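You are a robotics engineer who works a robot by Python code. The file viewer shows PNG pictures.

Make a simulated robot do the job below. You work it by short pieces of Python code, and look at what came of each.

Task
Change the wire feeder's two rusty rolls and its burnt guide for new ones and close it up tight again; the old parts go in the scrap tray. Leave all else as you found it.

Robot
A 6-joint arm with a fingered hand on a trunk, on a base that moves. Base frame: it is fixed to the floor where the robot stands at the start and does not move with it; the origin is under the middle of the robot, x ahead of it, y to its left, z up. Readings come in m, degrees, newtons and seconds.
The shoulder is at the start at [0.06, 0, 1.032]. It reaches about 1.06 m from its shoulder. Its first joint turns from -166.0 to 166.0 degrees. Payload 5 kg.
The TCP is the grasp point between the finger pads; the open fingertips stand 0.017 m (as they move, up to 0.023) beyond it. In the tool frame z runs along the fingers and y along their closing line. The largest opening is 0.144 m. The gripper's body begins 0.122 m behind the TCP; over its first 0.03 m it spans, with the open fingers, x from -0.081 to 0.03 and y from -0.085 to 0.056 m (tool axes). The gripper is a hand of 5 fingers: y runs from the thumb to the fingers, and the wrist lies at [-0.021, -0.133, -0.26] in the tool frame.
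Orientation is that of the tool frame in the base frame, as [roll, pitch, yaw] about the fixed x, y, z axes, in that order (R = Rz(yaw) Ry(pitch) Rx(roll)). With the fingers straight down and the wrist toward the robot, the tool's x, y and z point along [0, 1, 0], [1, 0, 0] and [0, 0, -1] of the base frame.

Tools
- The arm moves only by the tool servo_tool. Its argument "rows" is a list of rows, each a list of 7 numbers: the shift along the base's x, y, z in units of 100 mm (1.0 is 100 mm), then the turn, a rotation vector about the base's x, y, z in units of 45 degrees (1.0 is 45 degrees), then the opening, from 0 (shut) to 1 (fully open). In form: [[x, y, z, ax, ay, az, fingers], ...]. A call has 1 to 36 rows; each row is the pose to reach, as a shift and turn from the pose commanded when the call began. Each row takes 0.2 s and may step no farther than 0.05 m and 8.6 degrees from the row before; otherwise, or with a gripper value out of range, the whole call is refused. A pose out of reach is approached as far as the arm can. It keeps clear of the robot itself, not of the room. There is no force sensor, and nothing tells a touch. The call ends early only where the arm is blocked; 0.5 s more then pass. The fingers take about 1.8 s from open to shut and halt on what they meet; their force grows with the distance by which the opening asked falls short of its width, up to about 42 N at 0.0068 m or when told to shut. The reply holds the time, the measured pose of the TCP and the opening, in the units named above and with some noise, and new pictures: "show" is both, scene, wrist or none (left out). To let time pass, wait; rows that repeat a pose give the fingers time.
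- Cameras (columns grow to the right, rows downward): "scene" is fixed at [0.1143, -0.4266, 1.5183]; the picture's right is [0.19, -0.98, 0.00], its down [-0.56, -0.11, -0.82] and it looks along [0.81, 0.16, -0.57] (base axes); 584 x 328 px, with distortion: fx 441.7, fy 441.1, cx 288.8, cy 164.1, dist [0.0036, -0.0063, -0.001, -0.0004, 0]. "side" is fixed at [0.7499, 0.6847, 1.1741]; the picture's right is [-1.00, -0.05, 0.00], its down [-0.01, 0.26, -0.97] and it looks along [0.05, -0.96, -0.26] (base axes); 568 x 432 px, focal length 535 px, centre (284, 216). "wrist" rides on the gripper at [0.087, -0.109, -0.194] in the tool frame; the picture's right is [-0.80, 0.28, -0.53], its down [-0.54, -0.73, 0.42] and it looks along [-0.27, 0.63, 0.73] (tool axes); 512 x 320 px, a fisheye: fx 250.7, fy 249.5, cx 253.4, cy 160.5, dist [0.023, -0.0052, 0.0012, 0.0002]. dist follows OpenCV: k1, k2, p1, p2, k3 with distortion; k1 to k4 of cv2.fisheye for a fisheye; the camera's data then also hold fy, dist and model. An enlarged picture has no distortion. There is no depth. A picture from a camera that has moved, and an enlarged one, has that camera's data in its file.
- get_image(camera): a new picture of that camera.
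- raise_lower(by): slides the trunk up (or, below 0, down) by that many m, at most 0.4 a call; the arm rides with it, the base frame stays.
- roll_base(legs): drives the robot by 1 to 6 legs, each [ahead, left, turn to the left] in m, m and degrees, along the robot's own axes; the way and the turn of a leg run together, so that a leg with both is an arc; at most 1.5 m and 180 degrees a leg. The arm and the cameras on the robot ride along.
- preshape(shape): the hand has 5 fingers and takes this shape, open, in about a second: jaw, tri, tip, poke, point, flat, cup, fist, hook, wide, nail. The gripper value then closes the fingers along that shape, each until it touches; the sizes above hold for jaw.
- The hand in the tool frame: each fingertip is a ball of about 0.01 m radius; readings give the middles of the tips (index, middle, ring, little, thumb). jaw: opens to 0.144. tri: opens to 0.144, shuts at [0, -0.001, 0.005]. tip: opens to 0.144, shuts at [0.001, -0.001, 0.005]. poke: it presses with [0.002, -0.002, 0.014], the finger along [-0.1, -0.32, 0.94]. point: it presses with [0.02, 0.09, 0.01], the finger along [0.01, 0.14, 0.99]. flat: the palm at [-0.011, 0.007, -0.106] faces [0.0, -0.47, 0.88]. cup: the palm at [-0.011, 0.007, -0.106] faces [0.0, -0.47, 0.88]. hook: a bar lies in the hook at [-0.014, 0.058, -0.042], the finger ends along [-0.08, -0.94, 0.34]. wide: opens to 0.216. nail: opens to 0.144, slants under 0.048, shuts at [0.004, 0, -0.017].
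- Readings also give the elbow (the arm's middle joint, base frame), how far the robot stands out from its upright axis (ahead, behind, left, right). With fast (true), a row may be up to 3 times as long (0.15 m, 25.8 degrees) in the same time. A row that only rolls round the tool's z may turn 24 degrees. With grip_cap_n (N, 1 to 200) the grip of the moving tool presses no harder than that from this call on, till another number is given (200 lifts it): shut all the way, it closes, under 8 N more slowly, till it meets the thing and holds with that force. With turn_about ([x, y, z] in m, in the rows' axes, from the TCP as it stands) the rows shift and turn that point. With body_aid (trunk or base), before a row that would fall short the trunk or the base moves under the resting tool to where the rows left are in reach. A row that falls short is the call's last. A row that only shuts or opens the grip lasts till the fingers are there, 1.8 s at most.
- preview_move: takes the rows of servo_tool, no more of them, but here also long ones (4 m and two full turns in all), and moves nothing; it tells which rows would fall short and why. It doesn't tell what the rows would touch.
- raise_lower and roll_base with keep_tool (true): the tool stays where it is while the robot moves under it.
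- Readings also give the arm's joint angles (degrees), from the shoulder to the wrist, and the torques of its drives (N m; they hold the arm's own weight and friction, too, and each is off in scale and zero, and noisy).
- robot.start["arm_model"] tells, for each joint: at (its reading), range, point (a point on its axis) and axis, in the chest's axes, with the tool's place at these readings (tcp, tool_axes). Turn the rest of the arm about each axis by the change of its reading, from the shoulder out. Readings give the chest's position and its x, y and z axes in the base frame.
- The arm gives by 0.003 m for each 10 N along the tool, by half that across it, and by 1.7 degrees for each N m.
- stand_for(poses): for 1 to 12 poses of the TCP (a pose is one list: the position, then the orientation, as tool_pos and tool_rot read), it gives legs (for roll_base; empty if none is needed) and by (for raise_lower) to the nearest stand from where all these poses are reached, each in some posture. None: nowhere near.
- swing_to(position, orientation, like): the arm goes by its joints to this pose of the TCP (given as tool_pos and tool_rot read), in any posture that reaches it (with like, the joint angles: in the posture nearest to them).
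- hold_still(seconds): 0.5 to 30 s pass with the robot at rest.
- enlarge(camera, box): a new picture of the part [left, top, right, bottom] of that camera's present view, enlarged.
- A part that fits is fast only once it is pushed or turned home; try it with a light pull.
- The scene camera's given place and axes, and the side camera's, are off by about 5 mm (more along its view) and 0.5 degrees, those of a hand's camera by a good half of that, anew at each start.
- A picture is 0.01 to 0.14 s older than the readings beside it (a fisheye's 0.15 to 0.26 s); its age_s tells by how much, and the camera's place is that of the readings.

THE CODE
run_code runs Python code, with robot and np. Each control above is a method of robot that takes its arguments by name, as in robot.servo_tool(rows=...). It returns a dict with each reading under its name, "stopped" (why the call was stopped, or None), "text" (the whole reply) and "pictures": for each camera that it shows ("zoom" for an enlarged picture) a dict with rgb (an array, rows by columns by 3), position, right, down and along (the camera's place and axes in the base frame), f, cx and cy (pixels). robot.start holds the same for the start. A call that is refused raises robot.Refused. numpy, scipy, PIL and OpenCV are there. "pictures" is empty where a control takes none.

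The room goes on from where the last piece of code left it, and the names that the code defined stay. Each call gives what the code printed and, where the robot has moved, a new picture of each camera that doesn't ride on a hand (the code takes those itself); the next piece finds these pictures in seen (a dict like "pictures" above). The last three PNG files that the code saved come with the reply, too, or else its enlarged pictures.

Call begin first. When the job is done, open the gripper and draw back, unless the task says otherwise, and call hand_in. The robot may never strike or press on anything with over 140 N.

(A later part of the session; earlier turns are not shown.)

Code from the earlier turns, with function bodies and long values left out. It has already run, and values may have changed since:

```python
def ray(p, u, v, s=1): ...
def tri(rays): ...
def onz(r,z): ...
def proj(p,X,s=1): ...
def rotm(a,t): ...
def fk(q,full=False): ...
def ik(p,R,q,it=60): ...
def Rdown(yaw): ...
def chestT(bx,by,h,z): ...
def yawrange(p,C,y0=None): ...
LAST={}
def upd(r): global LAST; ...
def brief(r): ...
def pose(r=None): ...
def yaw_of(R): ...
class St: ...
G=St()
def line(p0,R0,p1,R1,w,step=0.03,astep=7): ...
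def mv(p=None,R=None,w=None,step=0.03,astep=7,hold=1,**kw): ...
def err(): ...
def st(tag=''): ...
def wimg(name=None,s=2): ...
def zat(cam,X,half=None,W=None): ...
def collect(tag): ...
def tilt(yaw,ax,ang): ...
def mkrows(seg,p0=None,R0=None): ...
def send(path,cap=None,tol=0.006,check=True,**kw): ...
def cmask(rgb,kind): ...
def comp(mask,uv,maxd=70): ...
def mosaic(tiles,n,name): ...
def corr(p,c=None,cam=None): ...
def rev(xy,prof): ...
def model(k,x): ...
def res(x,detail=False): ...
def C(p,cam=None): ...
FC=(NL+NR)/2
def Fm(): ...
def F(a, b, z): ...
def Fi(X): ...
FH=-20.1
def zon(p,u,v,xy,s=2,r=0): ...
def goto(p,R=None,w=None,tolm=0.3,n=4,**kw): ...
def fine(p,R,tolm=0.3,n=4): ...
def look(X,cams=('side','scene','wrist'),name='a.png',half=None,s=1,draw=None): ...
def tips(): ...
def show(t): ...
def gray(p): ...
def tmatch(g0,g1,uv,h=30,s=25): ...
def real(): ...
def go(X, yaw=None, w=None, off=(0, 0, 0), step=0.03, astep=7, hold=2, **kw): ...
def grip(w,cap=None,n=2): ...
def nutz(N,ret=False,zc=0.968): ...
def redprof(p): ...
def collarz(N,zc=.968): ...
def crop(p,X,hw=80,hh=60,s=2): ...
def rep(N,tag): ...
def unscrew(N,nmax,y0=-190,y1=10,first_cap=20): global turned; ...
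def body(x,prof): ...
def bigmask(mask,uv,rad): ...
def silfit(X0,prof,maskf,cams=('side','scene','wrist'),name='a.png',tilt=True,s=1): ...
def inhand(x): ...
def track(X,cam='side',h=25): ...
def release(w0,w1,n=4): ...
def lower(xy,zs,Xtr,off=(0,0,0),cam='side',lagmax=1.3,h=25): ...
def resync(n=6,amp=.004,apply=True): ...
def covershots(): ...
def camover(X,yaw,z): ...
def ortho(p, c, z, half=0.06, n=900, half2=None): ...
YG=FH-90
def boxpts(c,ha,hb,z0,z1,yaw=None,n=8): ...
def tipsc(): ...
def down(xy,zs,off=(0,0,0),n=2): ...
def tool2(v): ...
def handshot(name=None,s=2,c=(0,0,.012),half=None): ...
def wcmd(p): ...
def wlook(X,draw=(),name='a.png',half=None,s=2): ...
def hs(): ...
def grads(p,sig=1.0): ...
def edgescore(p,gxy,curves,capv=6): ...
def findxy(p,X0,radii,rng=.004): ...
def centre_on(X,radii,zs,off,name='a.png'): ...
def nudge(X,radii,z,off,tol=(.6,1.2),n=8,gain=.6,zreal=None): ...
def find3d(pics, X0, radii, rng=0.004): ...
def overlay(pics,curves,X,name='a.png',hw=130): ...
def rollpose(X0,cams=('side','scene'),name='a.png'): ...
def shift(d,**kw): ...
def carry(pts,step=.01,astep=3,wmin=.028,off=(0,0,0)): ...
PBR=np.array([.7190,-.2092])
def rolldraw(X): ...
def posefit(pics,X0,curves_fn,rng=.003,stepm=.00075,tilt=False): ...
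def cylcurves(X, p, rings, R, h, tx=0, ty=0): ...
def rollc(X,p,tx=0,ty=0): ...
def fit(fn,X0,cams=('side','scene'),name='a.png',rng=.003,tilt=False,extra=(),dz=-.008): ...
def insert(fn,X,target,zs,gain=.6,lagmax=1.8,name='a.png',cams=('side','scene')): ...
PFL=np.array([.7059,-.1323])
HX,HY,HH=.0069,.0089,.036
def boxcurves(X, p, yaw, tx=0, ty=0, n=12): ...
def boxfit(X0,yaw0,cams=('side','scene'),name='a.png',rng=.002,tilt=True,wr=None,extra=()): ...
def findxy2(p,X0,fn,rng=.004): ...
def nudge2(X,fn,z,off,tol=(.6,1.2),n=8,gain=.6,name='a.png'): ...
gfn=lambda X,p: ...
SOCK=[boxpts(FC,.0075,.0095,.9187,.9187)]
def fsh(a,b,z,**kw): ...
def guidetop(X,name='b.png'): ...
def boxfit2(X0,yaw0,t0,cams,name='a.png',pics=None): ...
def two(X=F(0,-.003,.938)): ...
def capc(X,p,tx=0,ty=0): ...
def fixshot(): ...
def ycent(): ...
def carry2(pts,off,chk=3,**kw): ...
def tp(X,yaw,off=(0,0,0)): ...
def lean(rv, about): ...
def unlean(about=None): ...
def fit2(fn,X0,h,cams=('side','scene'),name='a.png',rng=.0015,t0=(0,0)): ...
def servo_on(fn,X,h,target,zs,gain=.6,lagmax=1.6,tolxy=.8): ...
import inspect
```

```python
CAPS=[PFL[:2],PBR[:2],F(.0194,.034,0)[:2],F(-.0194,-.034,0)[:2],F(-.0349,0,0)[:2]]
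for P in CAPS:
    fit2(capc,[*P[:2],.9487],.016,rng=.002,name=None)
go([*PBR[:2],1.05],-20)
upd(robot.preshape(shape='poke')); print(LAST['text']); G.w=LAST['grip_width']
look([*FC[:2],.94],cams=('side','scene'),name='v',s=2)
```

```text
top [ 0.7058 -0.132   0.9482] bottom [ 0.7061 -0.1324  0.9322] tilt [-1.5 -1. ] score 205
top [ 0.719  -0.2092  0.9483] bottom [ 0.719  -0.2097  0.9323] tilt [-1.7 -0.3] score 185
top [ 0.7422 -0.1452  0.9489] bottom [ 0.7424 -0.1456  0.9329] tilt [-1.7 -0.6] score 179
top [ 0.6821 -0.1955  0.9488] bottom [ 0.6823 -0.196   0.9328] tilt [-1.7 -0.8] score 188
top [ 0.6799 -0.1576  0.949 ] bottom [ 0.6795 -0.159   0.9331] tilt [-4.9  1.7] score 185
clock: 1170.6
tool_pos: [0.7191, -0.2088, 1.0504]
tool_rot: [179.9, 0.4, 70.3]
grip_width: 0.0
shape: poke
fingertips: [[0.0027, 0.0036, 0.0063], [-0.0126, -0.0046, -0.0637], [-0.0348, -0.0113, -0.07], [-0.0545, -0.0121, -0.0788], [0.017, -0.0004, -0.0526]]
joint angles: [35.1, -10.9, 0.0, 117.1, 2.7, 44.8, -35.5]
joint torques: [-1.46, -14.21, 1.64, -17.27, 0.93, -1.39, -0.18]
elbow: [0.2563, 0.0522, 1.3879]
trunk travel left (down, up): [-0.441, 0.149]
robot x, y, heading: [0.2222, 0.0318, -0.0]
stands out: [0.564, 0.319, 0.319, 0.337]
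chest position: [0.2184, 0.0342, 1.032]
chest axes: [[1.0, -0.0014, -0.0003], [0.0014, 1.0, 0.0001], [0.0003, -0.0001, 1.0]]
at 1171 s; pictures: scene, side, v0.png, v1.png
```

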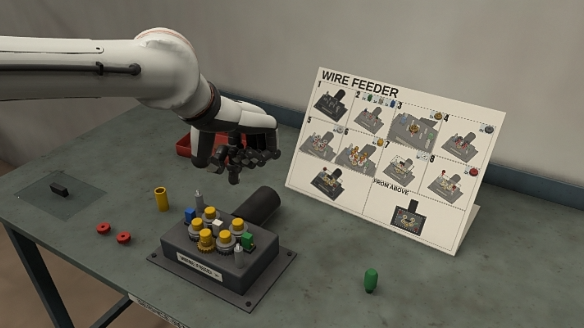

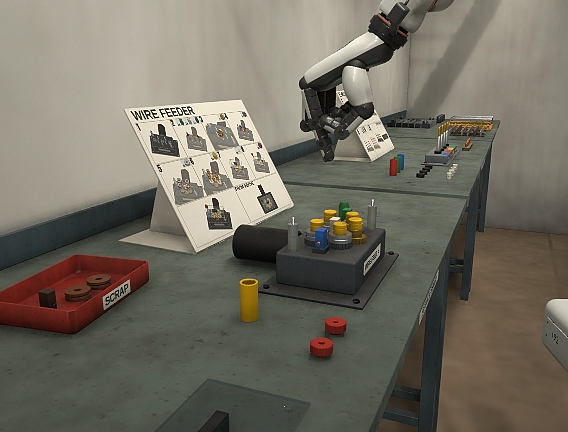

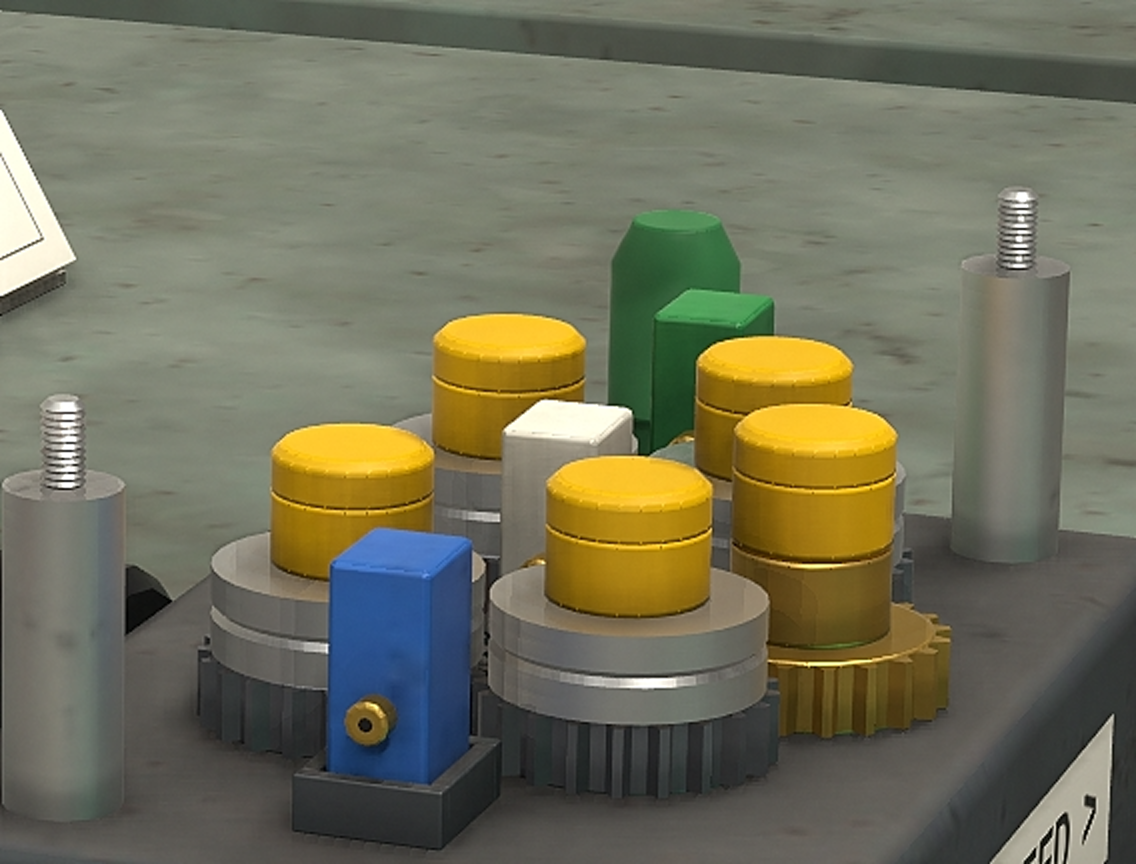

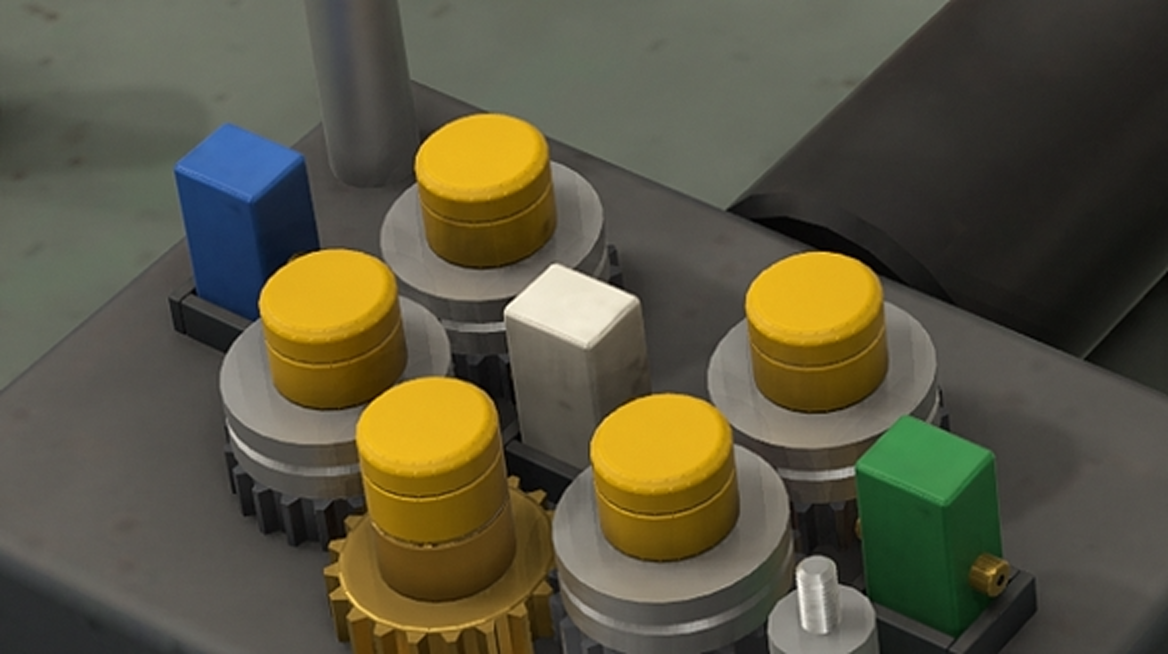

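```python
G.w=0.0
POFF=(0.0025,0.0015,0.0165)
go([*PBR[:2],.975],-20,off=POFF,step=.01)
down(PBR,[.956,.952,.950],POFF)
look([*PBR[:2],.955],cams=('side','scene'),name='a.png',half={'side':.05,'scene':.05} if False else None)
```

```text
0.9560 err [ 0.3 -0.3  0.4] w 0.0 tq [-0.89, -15.71, 2.04, -15.93, 0.79, -1.54, -0.2] [0.003, 0.0005, 0.0039] [0.0097, -0.0034, -0.0587]
0.9520 err [-0.9  0.5  1.1] w 0.0 tq [-1.71, -15.3, 2.17, -16.98, 0.85, -1.46, -0.18] [0.003, 0.0005, 0.0039] [0.0097, -0.0034, -0.0587]
0.9500 err [-0.6  0.3  0. ] w 0.0 tq [-1.17, -14.52, 2.01, -16.48, 0.83, -1.36, -0.19] [0.003, 0.0005, 0.0039] [0.0097, -0.0034, -0.0587]
at 1175 s; pictures: scene, side, a.png
```

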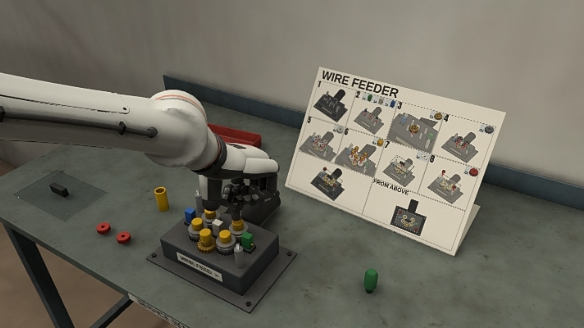

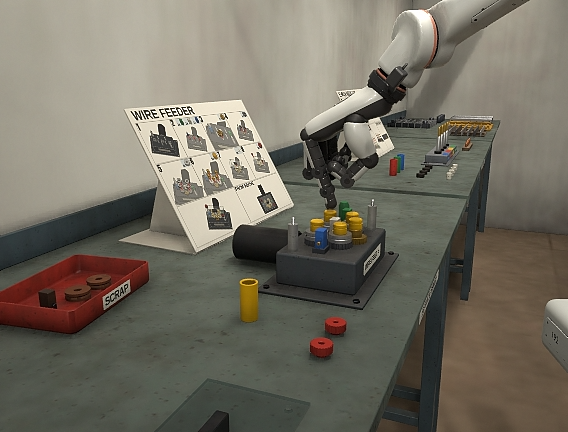

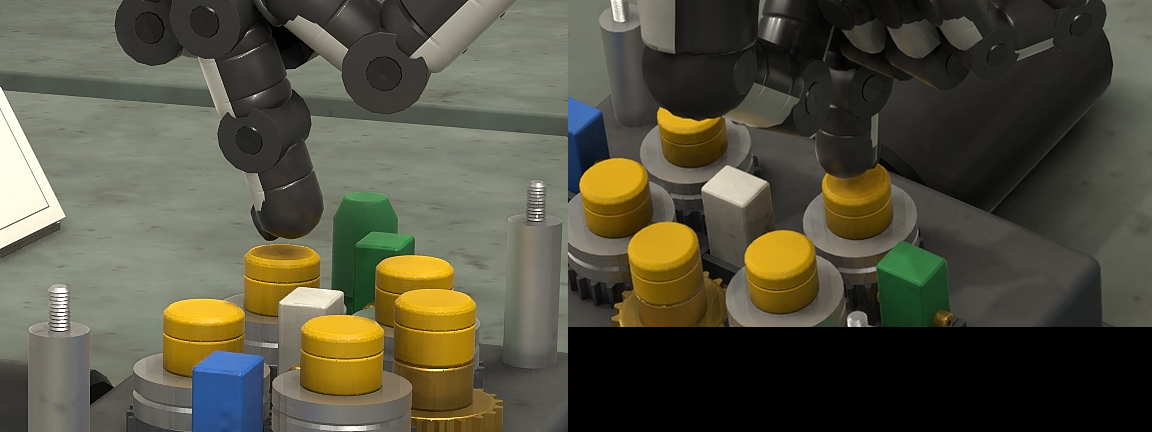

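```python
POFF=(0.003,0.001,0.014)
down(PBR,[.9495,.948,.9465,.945,.9435],POFF)
look([*PBR[:2],.955],cams=('side','scene'),name='a.png')
```

```text
0.9495 err [-0.3 -0.2  1.3] w 0.0 tq [-1.96, -13.85, 1.55, -13.72, 0.78, -0.77, -0.11] [0.003, 0.0005, 0.0039] [0.0097, -0.0034, -0.0587]
0.9480 err [-0.   0.2  1.8] w 0.0 tq [-1.13, -12.49, 1.61, -13.22, 0.46, -0.97, -0.26] [0.0026, -0.0002, 0.0039] [0.0097, -0.0034, -0.0587]
0.9465 err [-0.2  0.5  3.4] w 0.0 tq [-1.0, -11.66, 2.12, -13.07, 0.61, -0.8, -0.23] [0.0023, 0.0002, 0.0044] [0.0097, -0.0034, -0.0587]
0.9450 err [0.3 0.2 5. ] w 0.0 tq [-0.89, -10.5, 1.71, -11.95, 0.3, -0.9, -0.41] [0.0023, 0.0002, 0.0044] [0.0097, -0.0034, -0.0587]
PROBLEM None (array([-0.4342,  0.4771,  6.6   ]), array([-0.4523, -0.368 ,  0.2013]))
clock: 1180.5
tool_pos: [0.7166, -0.2112, 0.9641]
tool_rot: [179.5, 0.3, 70.2]
grip_width: 0.0
shape: poke
fingertips: [[0.003, 0.0016, 0.0039], [-0.0114, -0.0058, -0.0667], [-0.0348, -0.0104, -0.0777], [-0.0531, -0.0122, -0.0866], [0.0097, -0.0034, -0.0587]]
joint angles: [35.8, -6.7, 0.0, 125.7, 14.2, 30.4, -40.6]
joint torques: [-1.24, -8.7, 2.03, -10.62, -0.11, -0.75, -0.49]
elbow: [0.2756, 0.0369, 1.3872]
joints allow a turn about the tool's z of: [0.0, -110.0]
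trunk travel left (down, up): [-0.441, 0.149]
robot x, y, heading: [0.2222, 0.0318, -0.0]
stands out: [0.56, 0.319, 0.319, 0.34]
chest position: [0.2172, 0.0356, 1.0321]
chest axes: [[1.0, -0.0013, 0.0004], [0.0013, 1.0, -0.0003], [-0.0004, 0.0003, 1.0]]
Traceback (most recent call last):
  File "code111", line 2, in <module>
    down(PBR,[.9495,.948,.9465,.945,.9435],POFF)
    ~~~~^^^^^^^^^^^^^^^^^^^^^^^^^^^^^^^^^^^^^^^^
  File "code41", line 6, in down
    go([*xy[:2],z],off=off,step=.004,hold=n); print('%.4f'%z,'err',err()[0].round(1),'w',LAST['grip_width'],'tq',LAST['joint torques'],LAST['fingertips'][0],LAST['fingertips'][4])
    ~~^^^^^^^^^^^^^^^^^^^^^^^^^^^^^^^^^^^^^^
  File "code21", line 17, in go
    try: send(seg,**kw)
         ~~~~^^^^^^^^^^
  File "code14", line 22, in send
    raise RuntimeError('stopped or short')
RuntimeError: stopped or short
at 1180 s; pictures: scene, side
```

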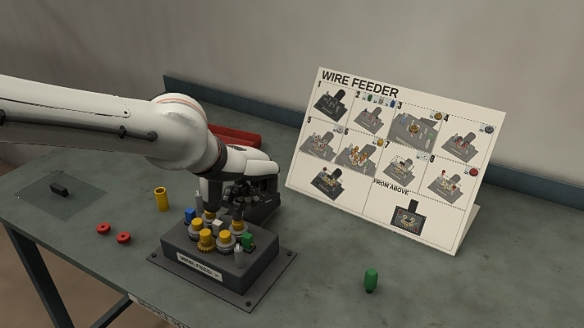

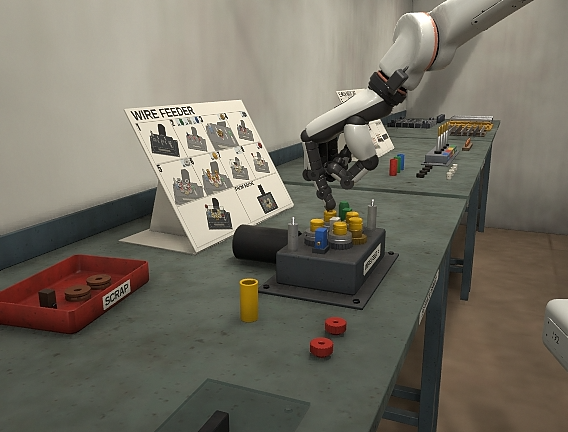

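```python
G.p,G.R=tp(np.array([*PBR[:2],.9435]),-20,POFF); G.yaw=-20
go([*PBR[:2],.956],-20,off=POFF,step=.003,tol=.012)
go([*PBR[:2],.985],-20,off=POFF,step=.01); st()
for P in CAPS[:3]:
    fit2(capc,[*P[:2],.9487],.016,rng=.002,name=None)
look([*PBR[:2],.955],cams=('side','scene'),name='a.png')
```

```text
t 1183.1 pos [ 0.7185 -0.2108  0.9987] yaw -19.9 w 0.0 err [ 1.5  0.9 -0.3] [-0.22 -0.03  0.1 ] q [35.5, -8.7, 0.0, 122.3, 8.4, 36.5, -37.5]
top [ 0.7057 -0.132   0.9482] bottom [ 0.7061 -0.1324  0.9322] tilt [-1.6 -1.2] score 200
top [ 0.7186 -0.209   0.9488] bottom [ 0.7187 -0.2094  0.9328] tilt [-1.6 -0.1] score 186
top [ 0.7423 -0.1452  0.9489] bottom [ 0.7424 -0.1456  0.9329] tilt [-1.3 -0.5] score 186
at 1183 s; pictures: scene, side, a.png
```

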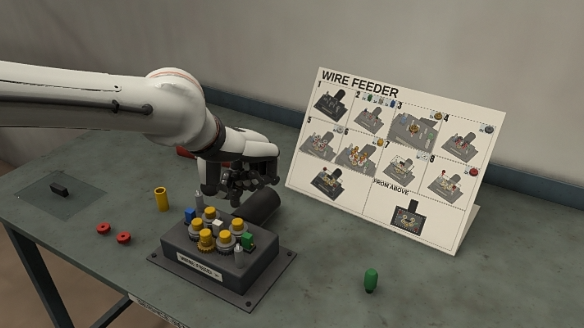

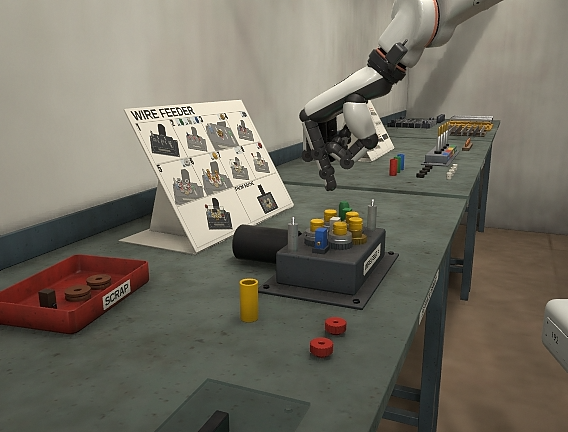

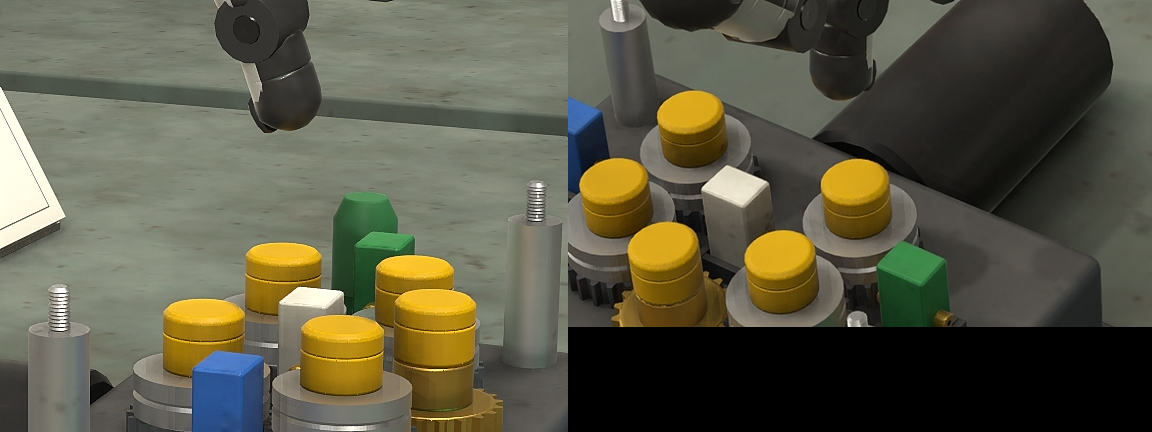

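```python
go([*PFL[:2],.985],-20,off=POFF,step=.015)
go([*PFL[:2],.957],-20,off=POFF,step=.006)
look([*PFL[:2],.955],cams=('side','scene'),name='b.png')
for z in (.952,.949,.9465,.9435):
    go([*PFL[:2],z],-20,off=POFF,step=.002,tol=.012); print(z,err()[0].round(1),LAST['joint torques'])
go([*PFL[:2],.956],-20,off=POFF,step=.003,tol=.012)
go([*PFL[:2],.995],-20,off=POFF,step=.01); st()
for P in CAPS[:4]:
    fit2(capc,[*P[:2],.9487],.016,rng=.002,name=None)
look([*PFL[:2],.955],cams=('side','scene'),name='a.png')
```

```text
0.952 [-0.9  0.8 -0.7] [-1.37, -12.86, 2.51, -16.67, 0.49, -1.87, -0.25]
0.949 [-0.7 -0.3  0.9] [-1.29, -11.15, 1.98, -16.05, 0.43, -1.45, -0.26]
0.9465 [-0.2 -0.4  3.5] [-1.17, -8.89, 1.91, -12.69, 0.27, -1.12, -0.41]
0.9435 [-0.3 -0.3  6.6] [-1.68, -6.78, 1.85, -10.21, 0.18, -0.71, -0.37]
 t 1193.7 pos [ 0.7038 -0.1329  1.0087] yaw -19.7 w 0.0 err [-0.1  1.9 -0.3] [-0.5   0.08  0.3 ] q [25.8, -17.9, 0.0, 129.0, -3.2, 37.2, -20.1]
top [ 0.7055 -0.1318  0.9487] bottom [ 0.7058 -0.1323  0.9327] tilt [-1.6 -1.1] score 201
top [ 0.7186 -0.209   0.9489] bottom [ 0.7187 -0.2095  0.9329] tilt [-1.6 -0.2] score 184
top [ 0.7422 -0.1452  0.9489] bottom [ 0.7424 -0.1456  0.9329] tilt [-1.6 -0.7] score 181
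top [ 0.6821 -0.1955  0.9488] bottom [ 0.6823 -0.196   0.9328] tilt [-1.7 -0.9] score 187
at 1194 s; pictures: scene, side, b.png, a.png
```

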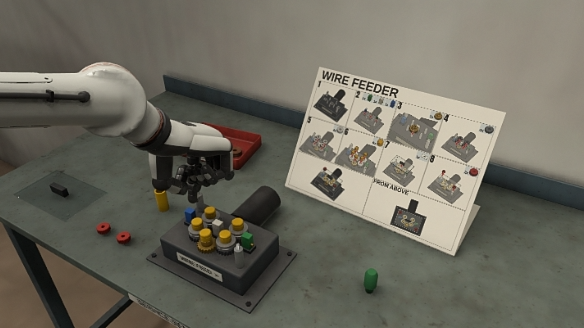

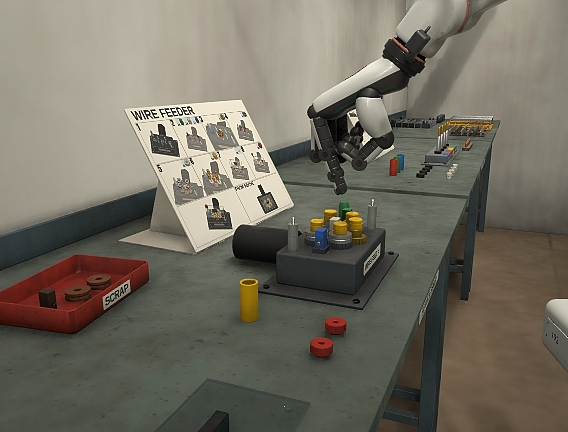

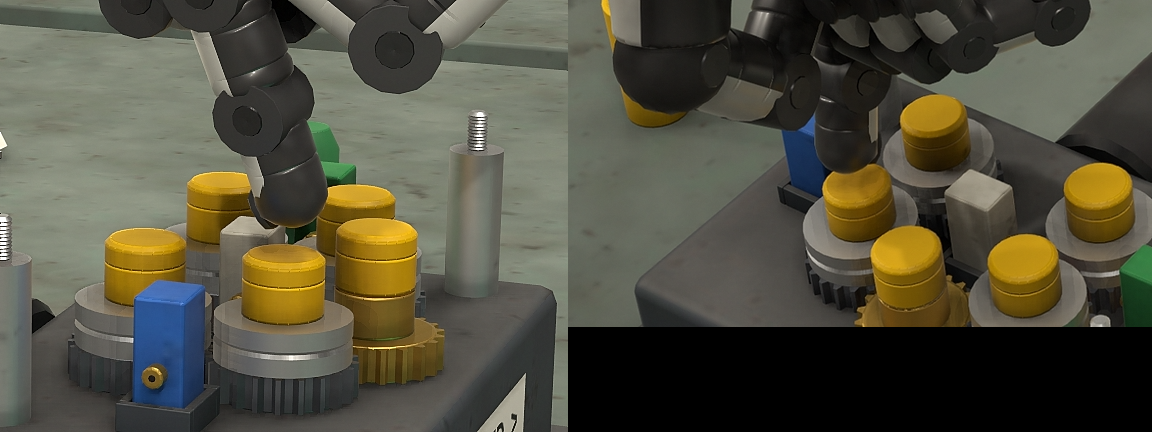

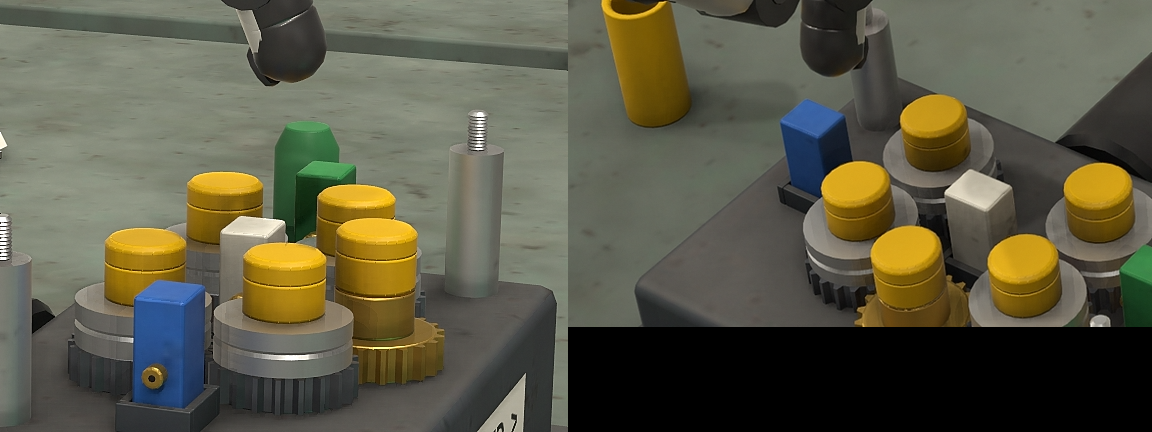

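```python
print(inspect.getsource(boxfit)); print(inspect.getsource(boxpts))
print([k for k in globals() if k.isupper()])
go([*F(-.02,0,0)[:2],1.06],-20,step=.02)
look([*FC[:2],.93],cams=('side','scene','wrist'),name='v',s=2)
```

```text
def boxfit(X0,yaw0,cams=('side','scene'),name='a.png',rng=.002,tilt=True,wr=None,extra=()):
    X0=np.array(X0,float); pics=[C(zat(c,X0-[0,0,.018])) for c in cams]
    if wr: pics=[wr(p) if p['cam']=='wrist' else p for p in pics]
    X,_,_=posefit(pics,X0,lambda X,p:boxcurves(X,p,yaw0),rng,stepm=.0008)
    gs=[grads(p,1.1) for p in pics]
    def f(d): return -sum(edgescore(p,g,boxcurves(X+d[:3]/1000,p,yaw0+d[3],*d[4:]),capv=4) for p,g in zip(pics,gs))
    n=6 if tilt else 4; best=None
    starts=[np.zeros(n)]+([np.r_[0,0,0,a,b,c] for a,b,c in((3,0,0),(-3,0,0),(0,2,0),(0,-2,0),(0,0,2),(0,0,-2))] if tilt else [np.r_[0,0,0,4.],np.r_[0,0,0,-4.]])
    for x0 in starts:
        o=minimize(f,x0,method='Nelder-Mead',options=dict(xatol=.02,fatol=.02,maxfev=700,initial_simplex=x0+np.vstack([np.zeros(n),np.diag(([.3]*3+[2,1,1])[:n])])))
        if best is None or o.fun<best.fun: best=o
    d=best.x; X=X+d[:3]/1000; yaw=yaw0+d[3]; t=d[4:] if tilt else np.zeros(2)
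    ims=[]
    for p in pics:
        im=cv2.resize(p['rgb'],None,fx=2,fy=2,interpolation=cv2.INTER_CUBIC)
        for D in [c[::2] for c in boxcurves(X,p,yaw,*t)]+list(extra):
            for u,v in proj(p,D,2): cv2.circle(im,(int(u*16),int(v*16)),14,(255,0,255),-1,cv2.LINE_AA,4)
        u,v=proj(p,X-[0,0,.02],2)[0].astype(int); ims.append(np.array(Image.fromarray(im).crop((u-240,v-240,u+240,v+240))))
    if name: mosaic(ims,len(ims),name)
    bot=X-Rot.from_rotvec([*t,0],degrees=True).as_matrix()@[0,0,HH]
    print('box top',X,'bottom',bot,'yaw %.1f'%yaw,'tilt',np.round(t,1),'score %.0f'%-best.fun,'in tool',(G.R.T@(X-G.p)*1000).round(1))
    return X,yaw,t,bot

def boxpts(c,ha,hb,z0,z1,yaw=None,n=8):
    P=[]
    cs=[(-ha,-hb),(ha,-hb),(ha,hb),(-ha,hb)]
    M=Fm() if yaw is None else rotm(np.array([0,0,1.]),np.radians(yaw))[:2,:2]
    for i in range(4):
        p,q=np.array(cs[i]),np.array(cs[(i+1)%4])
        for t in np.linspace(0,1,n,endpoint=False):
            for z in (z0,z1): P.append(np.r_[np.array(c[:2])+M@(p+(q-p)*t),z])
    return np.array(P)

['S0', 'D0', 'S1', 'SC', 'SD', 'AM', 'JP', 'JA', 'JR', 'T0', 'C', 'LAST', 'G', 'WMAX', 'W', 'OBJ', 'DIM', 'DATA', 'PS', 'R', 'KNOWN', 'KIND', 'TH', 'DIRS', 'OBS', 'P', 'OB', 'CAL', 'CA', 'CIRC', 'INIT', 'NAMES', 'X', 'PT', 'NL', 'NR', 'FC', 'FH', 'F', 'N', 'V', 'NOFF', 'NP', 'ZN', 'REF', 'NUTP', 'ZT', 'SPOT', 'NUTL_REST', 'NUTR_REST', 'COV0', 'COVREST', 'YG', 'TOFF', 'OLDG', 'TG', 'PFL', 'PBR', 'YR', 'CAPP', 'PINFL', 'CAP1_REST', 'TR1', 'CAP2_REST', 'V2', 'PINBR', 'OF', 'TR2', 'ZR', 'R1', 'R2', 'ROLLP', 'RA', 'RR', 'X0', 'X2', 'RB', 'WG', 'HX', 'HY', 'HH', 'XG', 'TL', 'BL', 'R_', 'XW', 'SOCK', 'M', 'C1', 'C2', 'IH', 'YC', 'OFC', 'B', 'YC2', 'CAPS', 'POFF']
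at 1195 s; pictures: scene, side, v0.png, v1.png, v2.png
```

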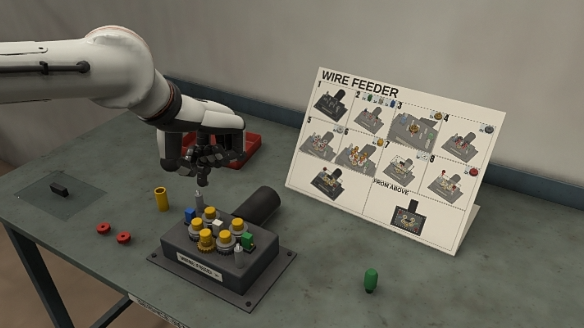

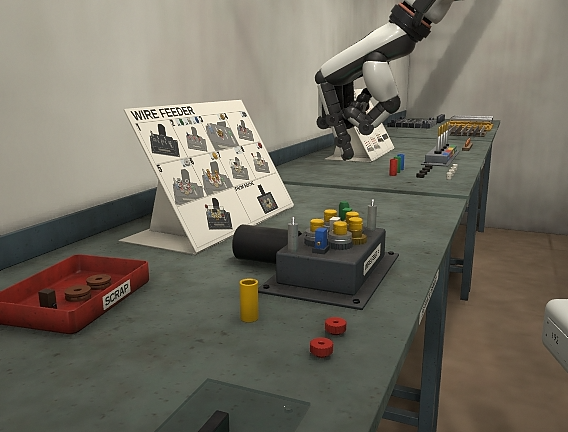

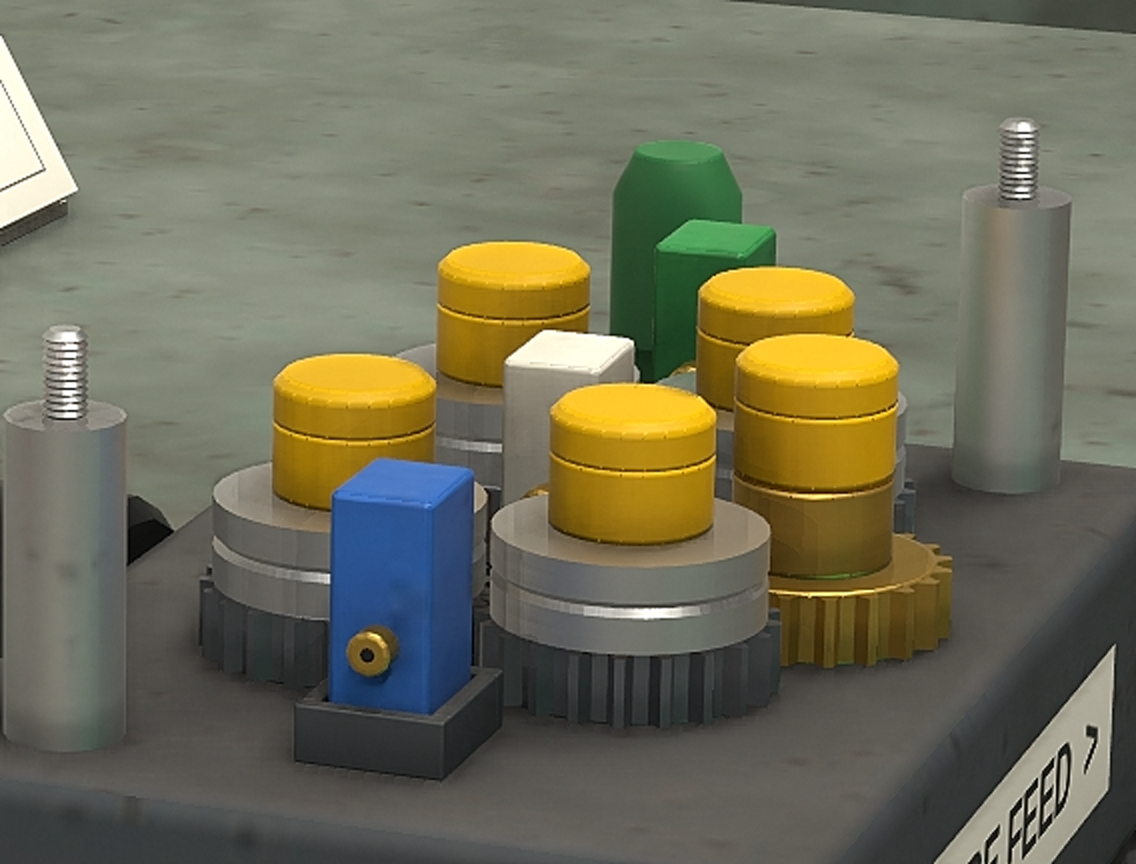

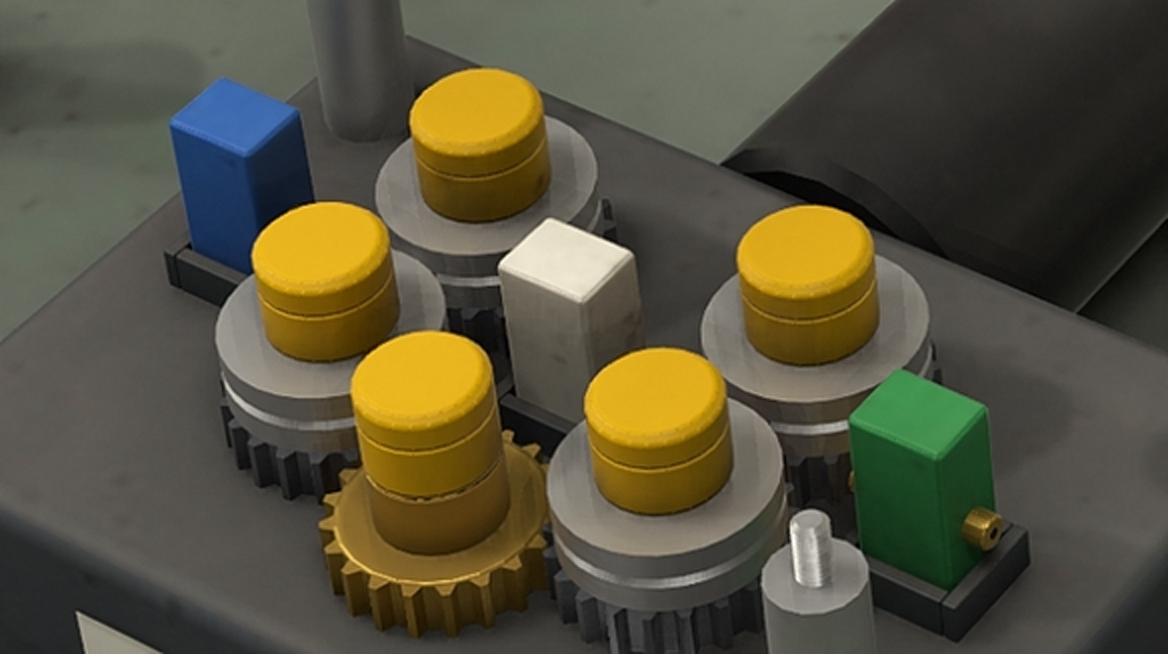

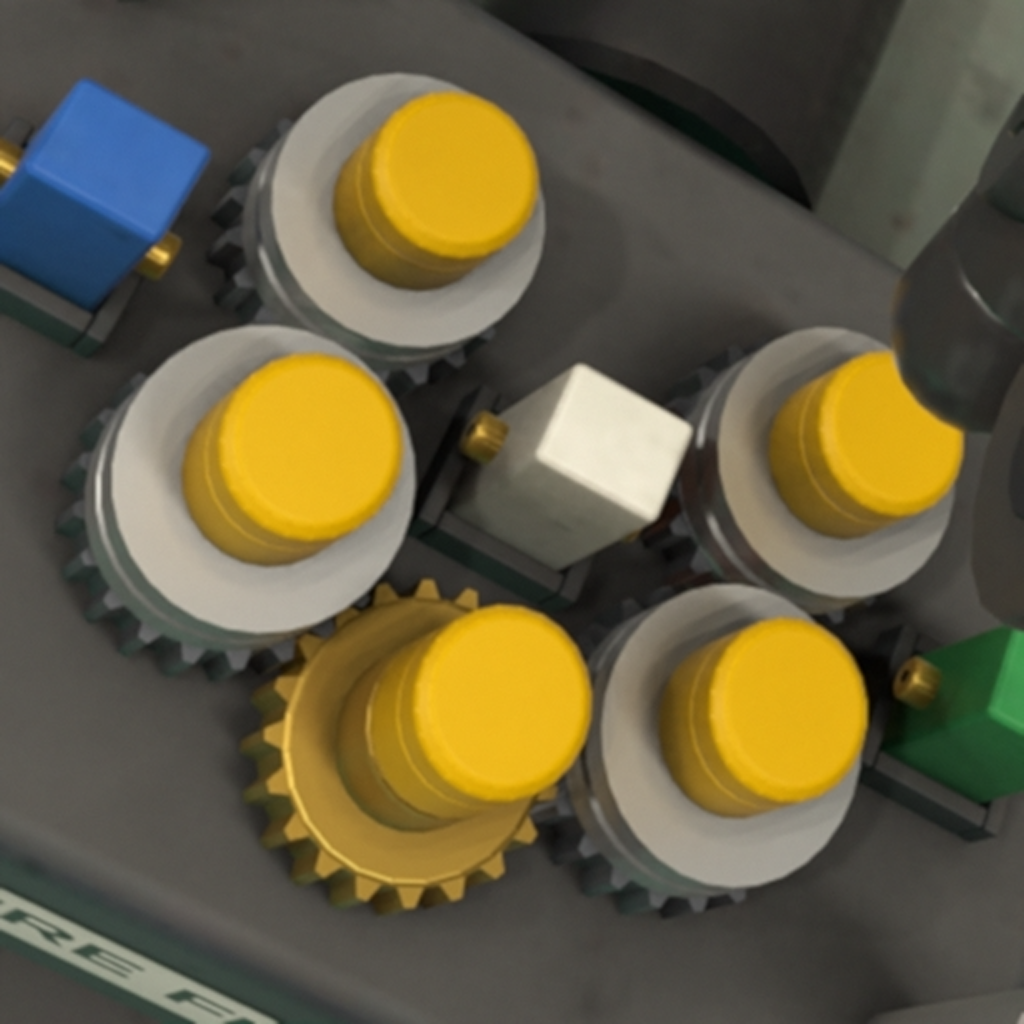

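```python
print(YG,SOCK,HX,HY,HH)
for b in (0,.07,-.07):
    r=boxfit(F(0,b,.9465),FH,tilt=False,name=f'g{int(b*100)}.png',rng=.0015)
```

```text
-110.1 [array([[ 0.7019, -0.1768,  0.9187],
       [ 0.7019, -0.1768,  0.9187],
       [ 0.7037, -0.1774,  0.9187],
       [ 0.7037, -0.1774,  0.9187],
       [ 0.7054, -0.1781,  0.9187],
       [ 0.7054, -0.1781,  0.9187],
       [ 0.7072, -0.1787,  0.9187],
       [ 0.7072, -0.1787,  0.9187],
       [ 0.7089, -0.1794,  0.9187],
       [ 0.7089, -0.1794,  0.9187],
       [ 0.7107, -0.18  ,  0.9187],
       [ 0.7107, -0.18  ,  0.9187],
       [ 0.7125, -0.1807,  0.9187],
       [ 0.7125, -0.1807,  0.9187],
       [ 0.7142, -0.1813,  0.9187],
       [ 0.7142, -0.1813,  0.9187],
       [ 0.716 , -0.1819,  0.9187],
       [ 0.716 , -0.1819,  0.9187],
       [ 0.7168, -0.1797,  0.9187],
       [ 0.7168, -0.1797,  0.9187],
       [ 0.7176, -0.1775,  0.9187],
       [ 0.7176, -0.1775,  0.9187],
       [ 0.7184, -0.1753,  0.9187],
       [ 0.7184, -0.1753,  0.9187],
       [ 0.7192, -0.173 ,  0.9187],
       [ 0.7192, -0.173 ,  0.9187],
       [ 0.7201, -0.1708,  0.9187],
       [ 0.7201, -0.1708,  0.9187],
       [ 0.7209, -0.1686,  0.9187],
       [ 0.7209, -0.1686,  0.9187],
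       [ 0.7217, -0.1663,  0.9187],
       [ 0.7217, -0.1663,  0.9187],
       [ 0.7225, -0.1641,  0.9187],
       [ 0.7225, -0.1641,  0.9187],
       [ 0.7207, -0.1635,  0.9187],
       [ 0.7207, -0.1635,  0.9187],
       [ 0.719 , -0.1628,  0.9187],
       [ 0.719 , -0.1628,  0.9187],
       [ 0.7172, -0.1622,  0.9187],
       [ 0.7172, -0.1622,  0.9187],
       [ 0.7155, -0.1615,  0.9187],
       [ 0.7155, -0.1615,  0.9187],
       [ 0.7137, -0.1609,  0.9187],
       [ 0.7137, -0.1609,  0.9187],
       [ 0.7119, -0.1602,  0.9187],
       [ 0.7119, -0.1602,  0.9187],
       [ 0.7102, -0.1596,  0.9187],
       [ 0.7102, -0.1596,  0.9187],
       [ 0.7084, -0.159 ,  0.9187],
       [ 0.7084, -0.159 ,  0.9187],
       [ 0.7076, -0.1612,  0.9187],
       [ 0.7076, -0.1612,  0.9187],
       [ 0.7068, -0.1634,  0.9187],
       [ 0.7068, -0.1634,  0.9187],
       [ 0.706 , -0.1656,  0.9187],
       [ 0.706 , -0.1656,  0.9187],
       [ 0.7052, -0.1679,  0.9187],
       [ 0.7052, -0.1679,  0.9187],
       [ 0.7043, -0.1701,  0.9187],
       [ 0.7043, -0.1701,  0.9187],
       [ 0.7035, -0.1723,  0.9187],
       [ 0.7035, -0.1723,  0.9187],
       [ 0.7027, -0.1746,  0.9187],
       [ 0.7027, -0.1746,  0.9187]])] 0.0069 0.0089 0.036
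box top [ 0.711  -0.1716  0.9461] bottom [ 0.711  -0.1716  0.9101] yaw -17.7 tilt [0. 0.] score 118 in tool [ -1.6  19.3 113.9]
box top [ 0.7352 -0.1056  0.9447] bottom [ 0.7352 -0.1056  0.9087] yaw -12.6 tilt [0. 0.] score 140 in tool [ 68.8  19.5 115.3]
box top [ 0.6864 -0.2369  0.9463] bottom [ 0.6864 -0.2369  0.9103] yaw -17.6 tilt [0. 0.] score 111 in tool [-71.3  18.5 113.7]
at 1195 s; pictures: g0.png, g7.png, g-7.png
```

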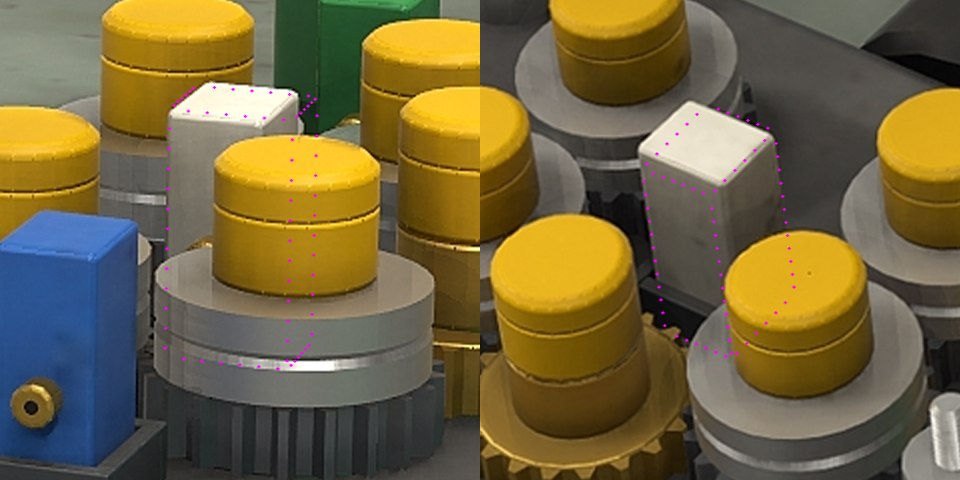

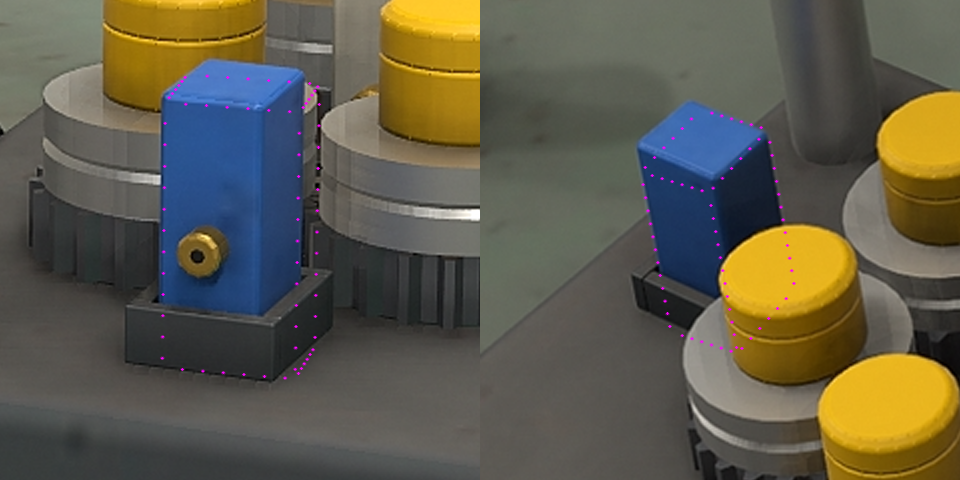

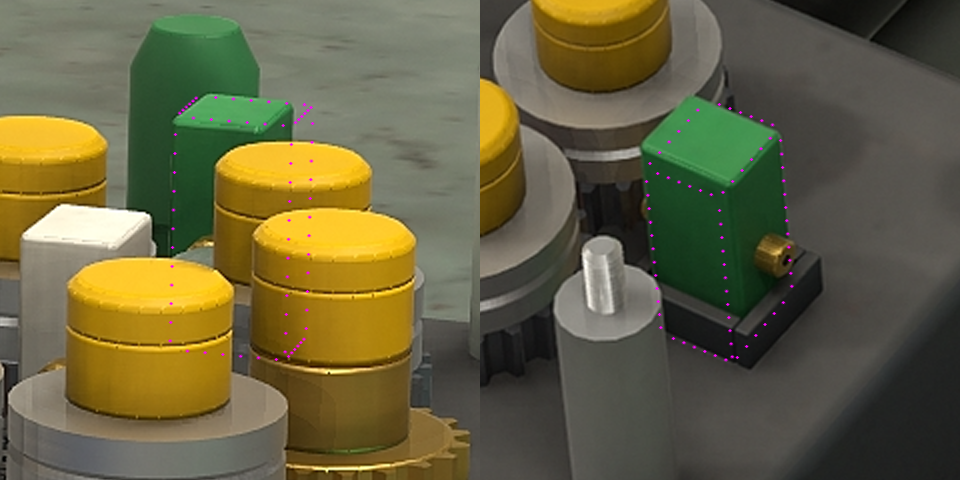

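```python
for b in (0,.07,-.07):
    r=boxfit(F(0,b,.9465),YG,tilt=False,name=f'g{int(b*100)}.png' if b==0 else None,rng=.0015); print(Fi(r[0]))
```

```text
box top [ 0.7118 -0.1708  0.9464] bottom [ 0.7118 -0.1708  0.9104] yaw -113.4 tilt [0. 0.] score 158 in tool [ -0.5  19.7 113.6]
[-0.0003 -0.0004  0.9464]
box top [ 0.7365 -0.1049  0.946 ] bottom [ 0.7365 -0.1049  0.91  ] yaw -109.4 tilt [0. 0.] score 190 in tool [ 69.9  20.4 114. ]
[0.0003 0.0699 0.946 ]
box top [ 0.6883 -0.236   0.9463] bottom [ 0.6883 -0.236   0.9103] yaw -113.5 tilt [0. 0.] score 145 in tool [-69.8  20.  113.7]
[ 0.0001 -0.0698  0.9463]
at 1195 s; pictures: g0.png
```

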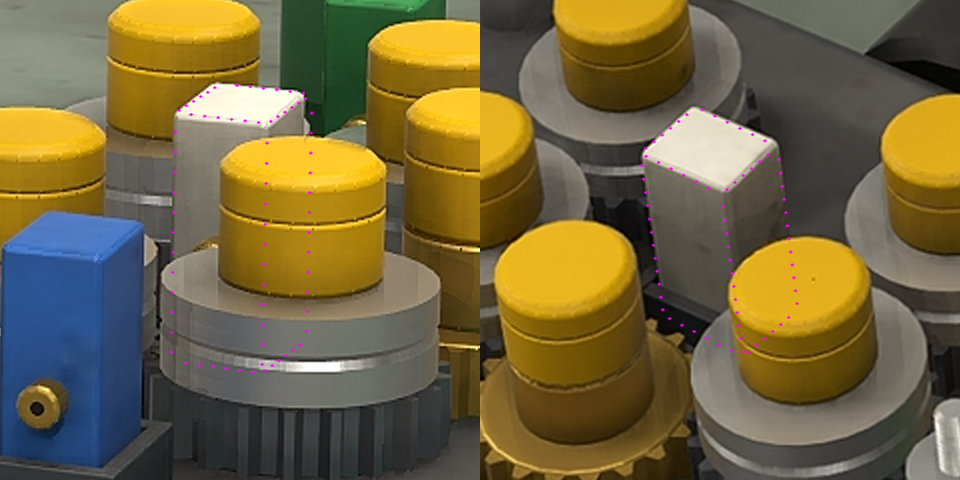

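```python
NAIL=(0.003,0.0055,0.016)
GC=np.array([.7120,-.1706])
go([*GC,.975],-20,off=NAIL,step=.012)
go([*GC,.951],-20,off=NAIL,step=.005); st()
look([*GC,.95],cams=('side','scene'),name='v',s=2,draw=[np.array([[*GC,.9464],[*GC,.951]])])
```

```text
t 1198.1 pos [ 0.7066 -0.1719  0.9661] yaw -19.8 w 0.0 err [ 0.8 -0.4 -0.9] [-0.41  0.04  0.2 ] q [31.3, -11.8, 0.0, 130.2, 7.8, 30.0, -31.0]
at 1198 s; pictures: scene, side, v0.png, v1.png
```

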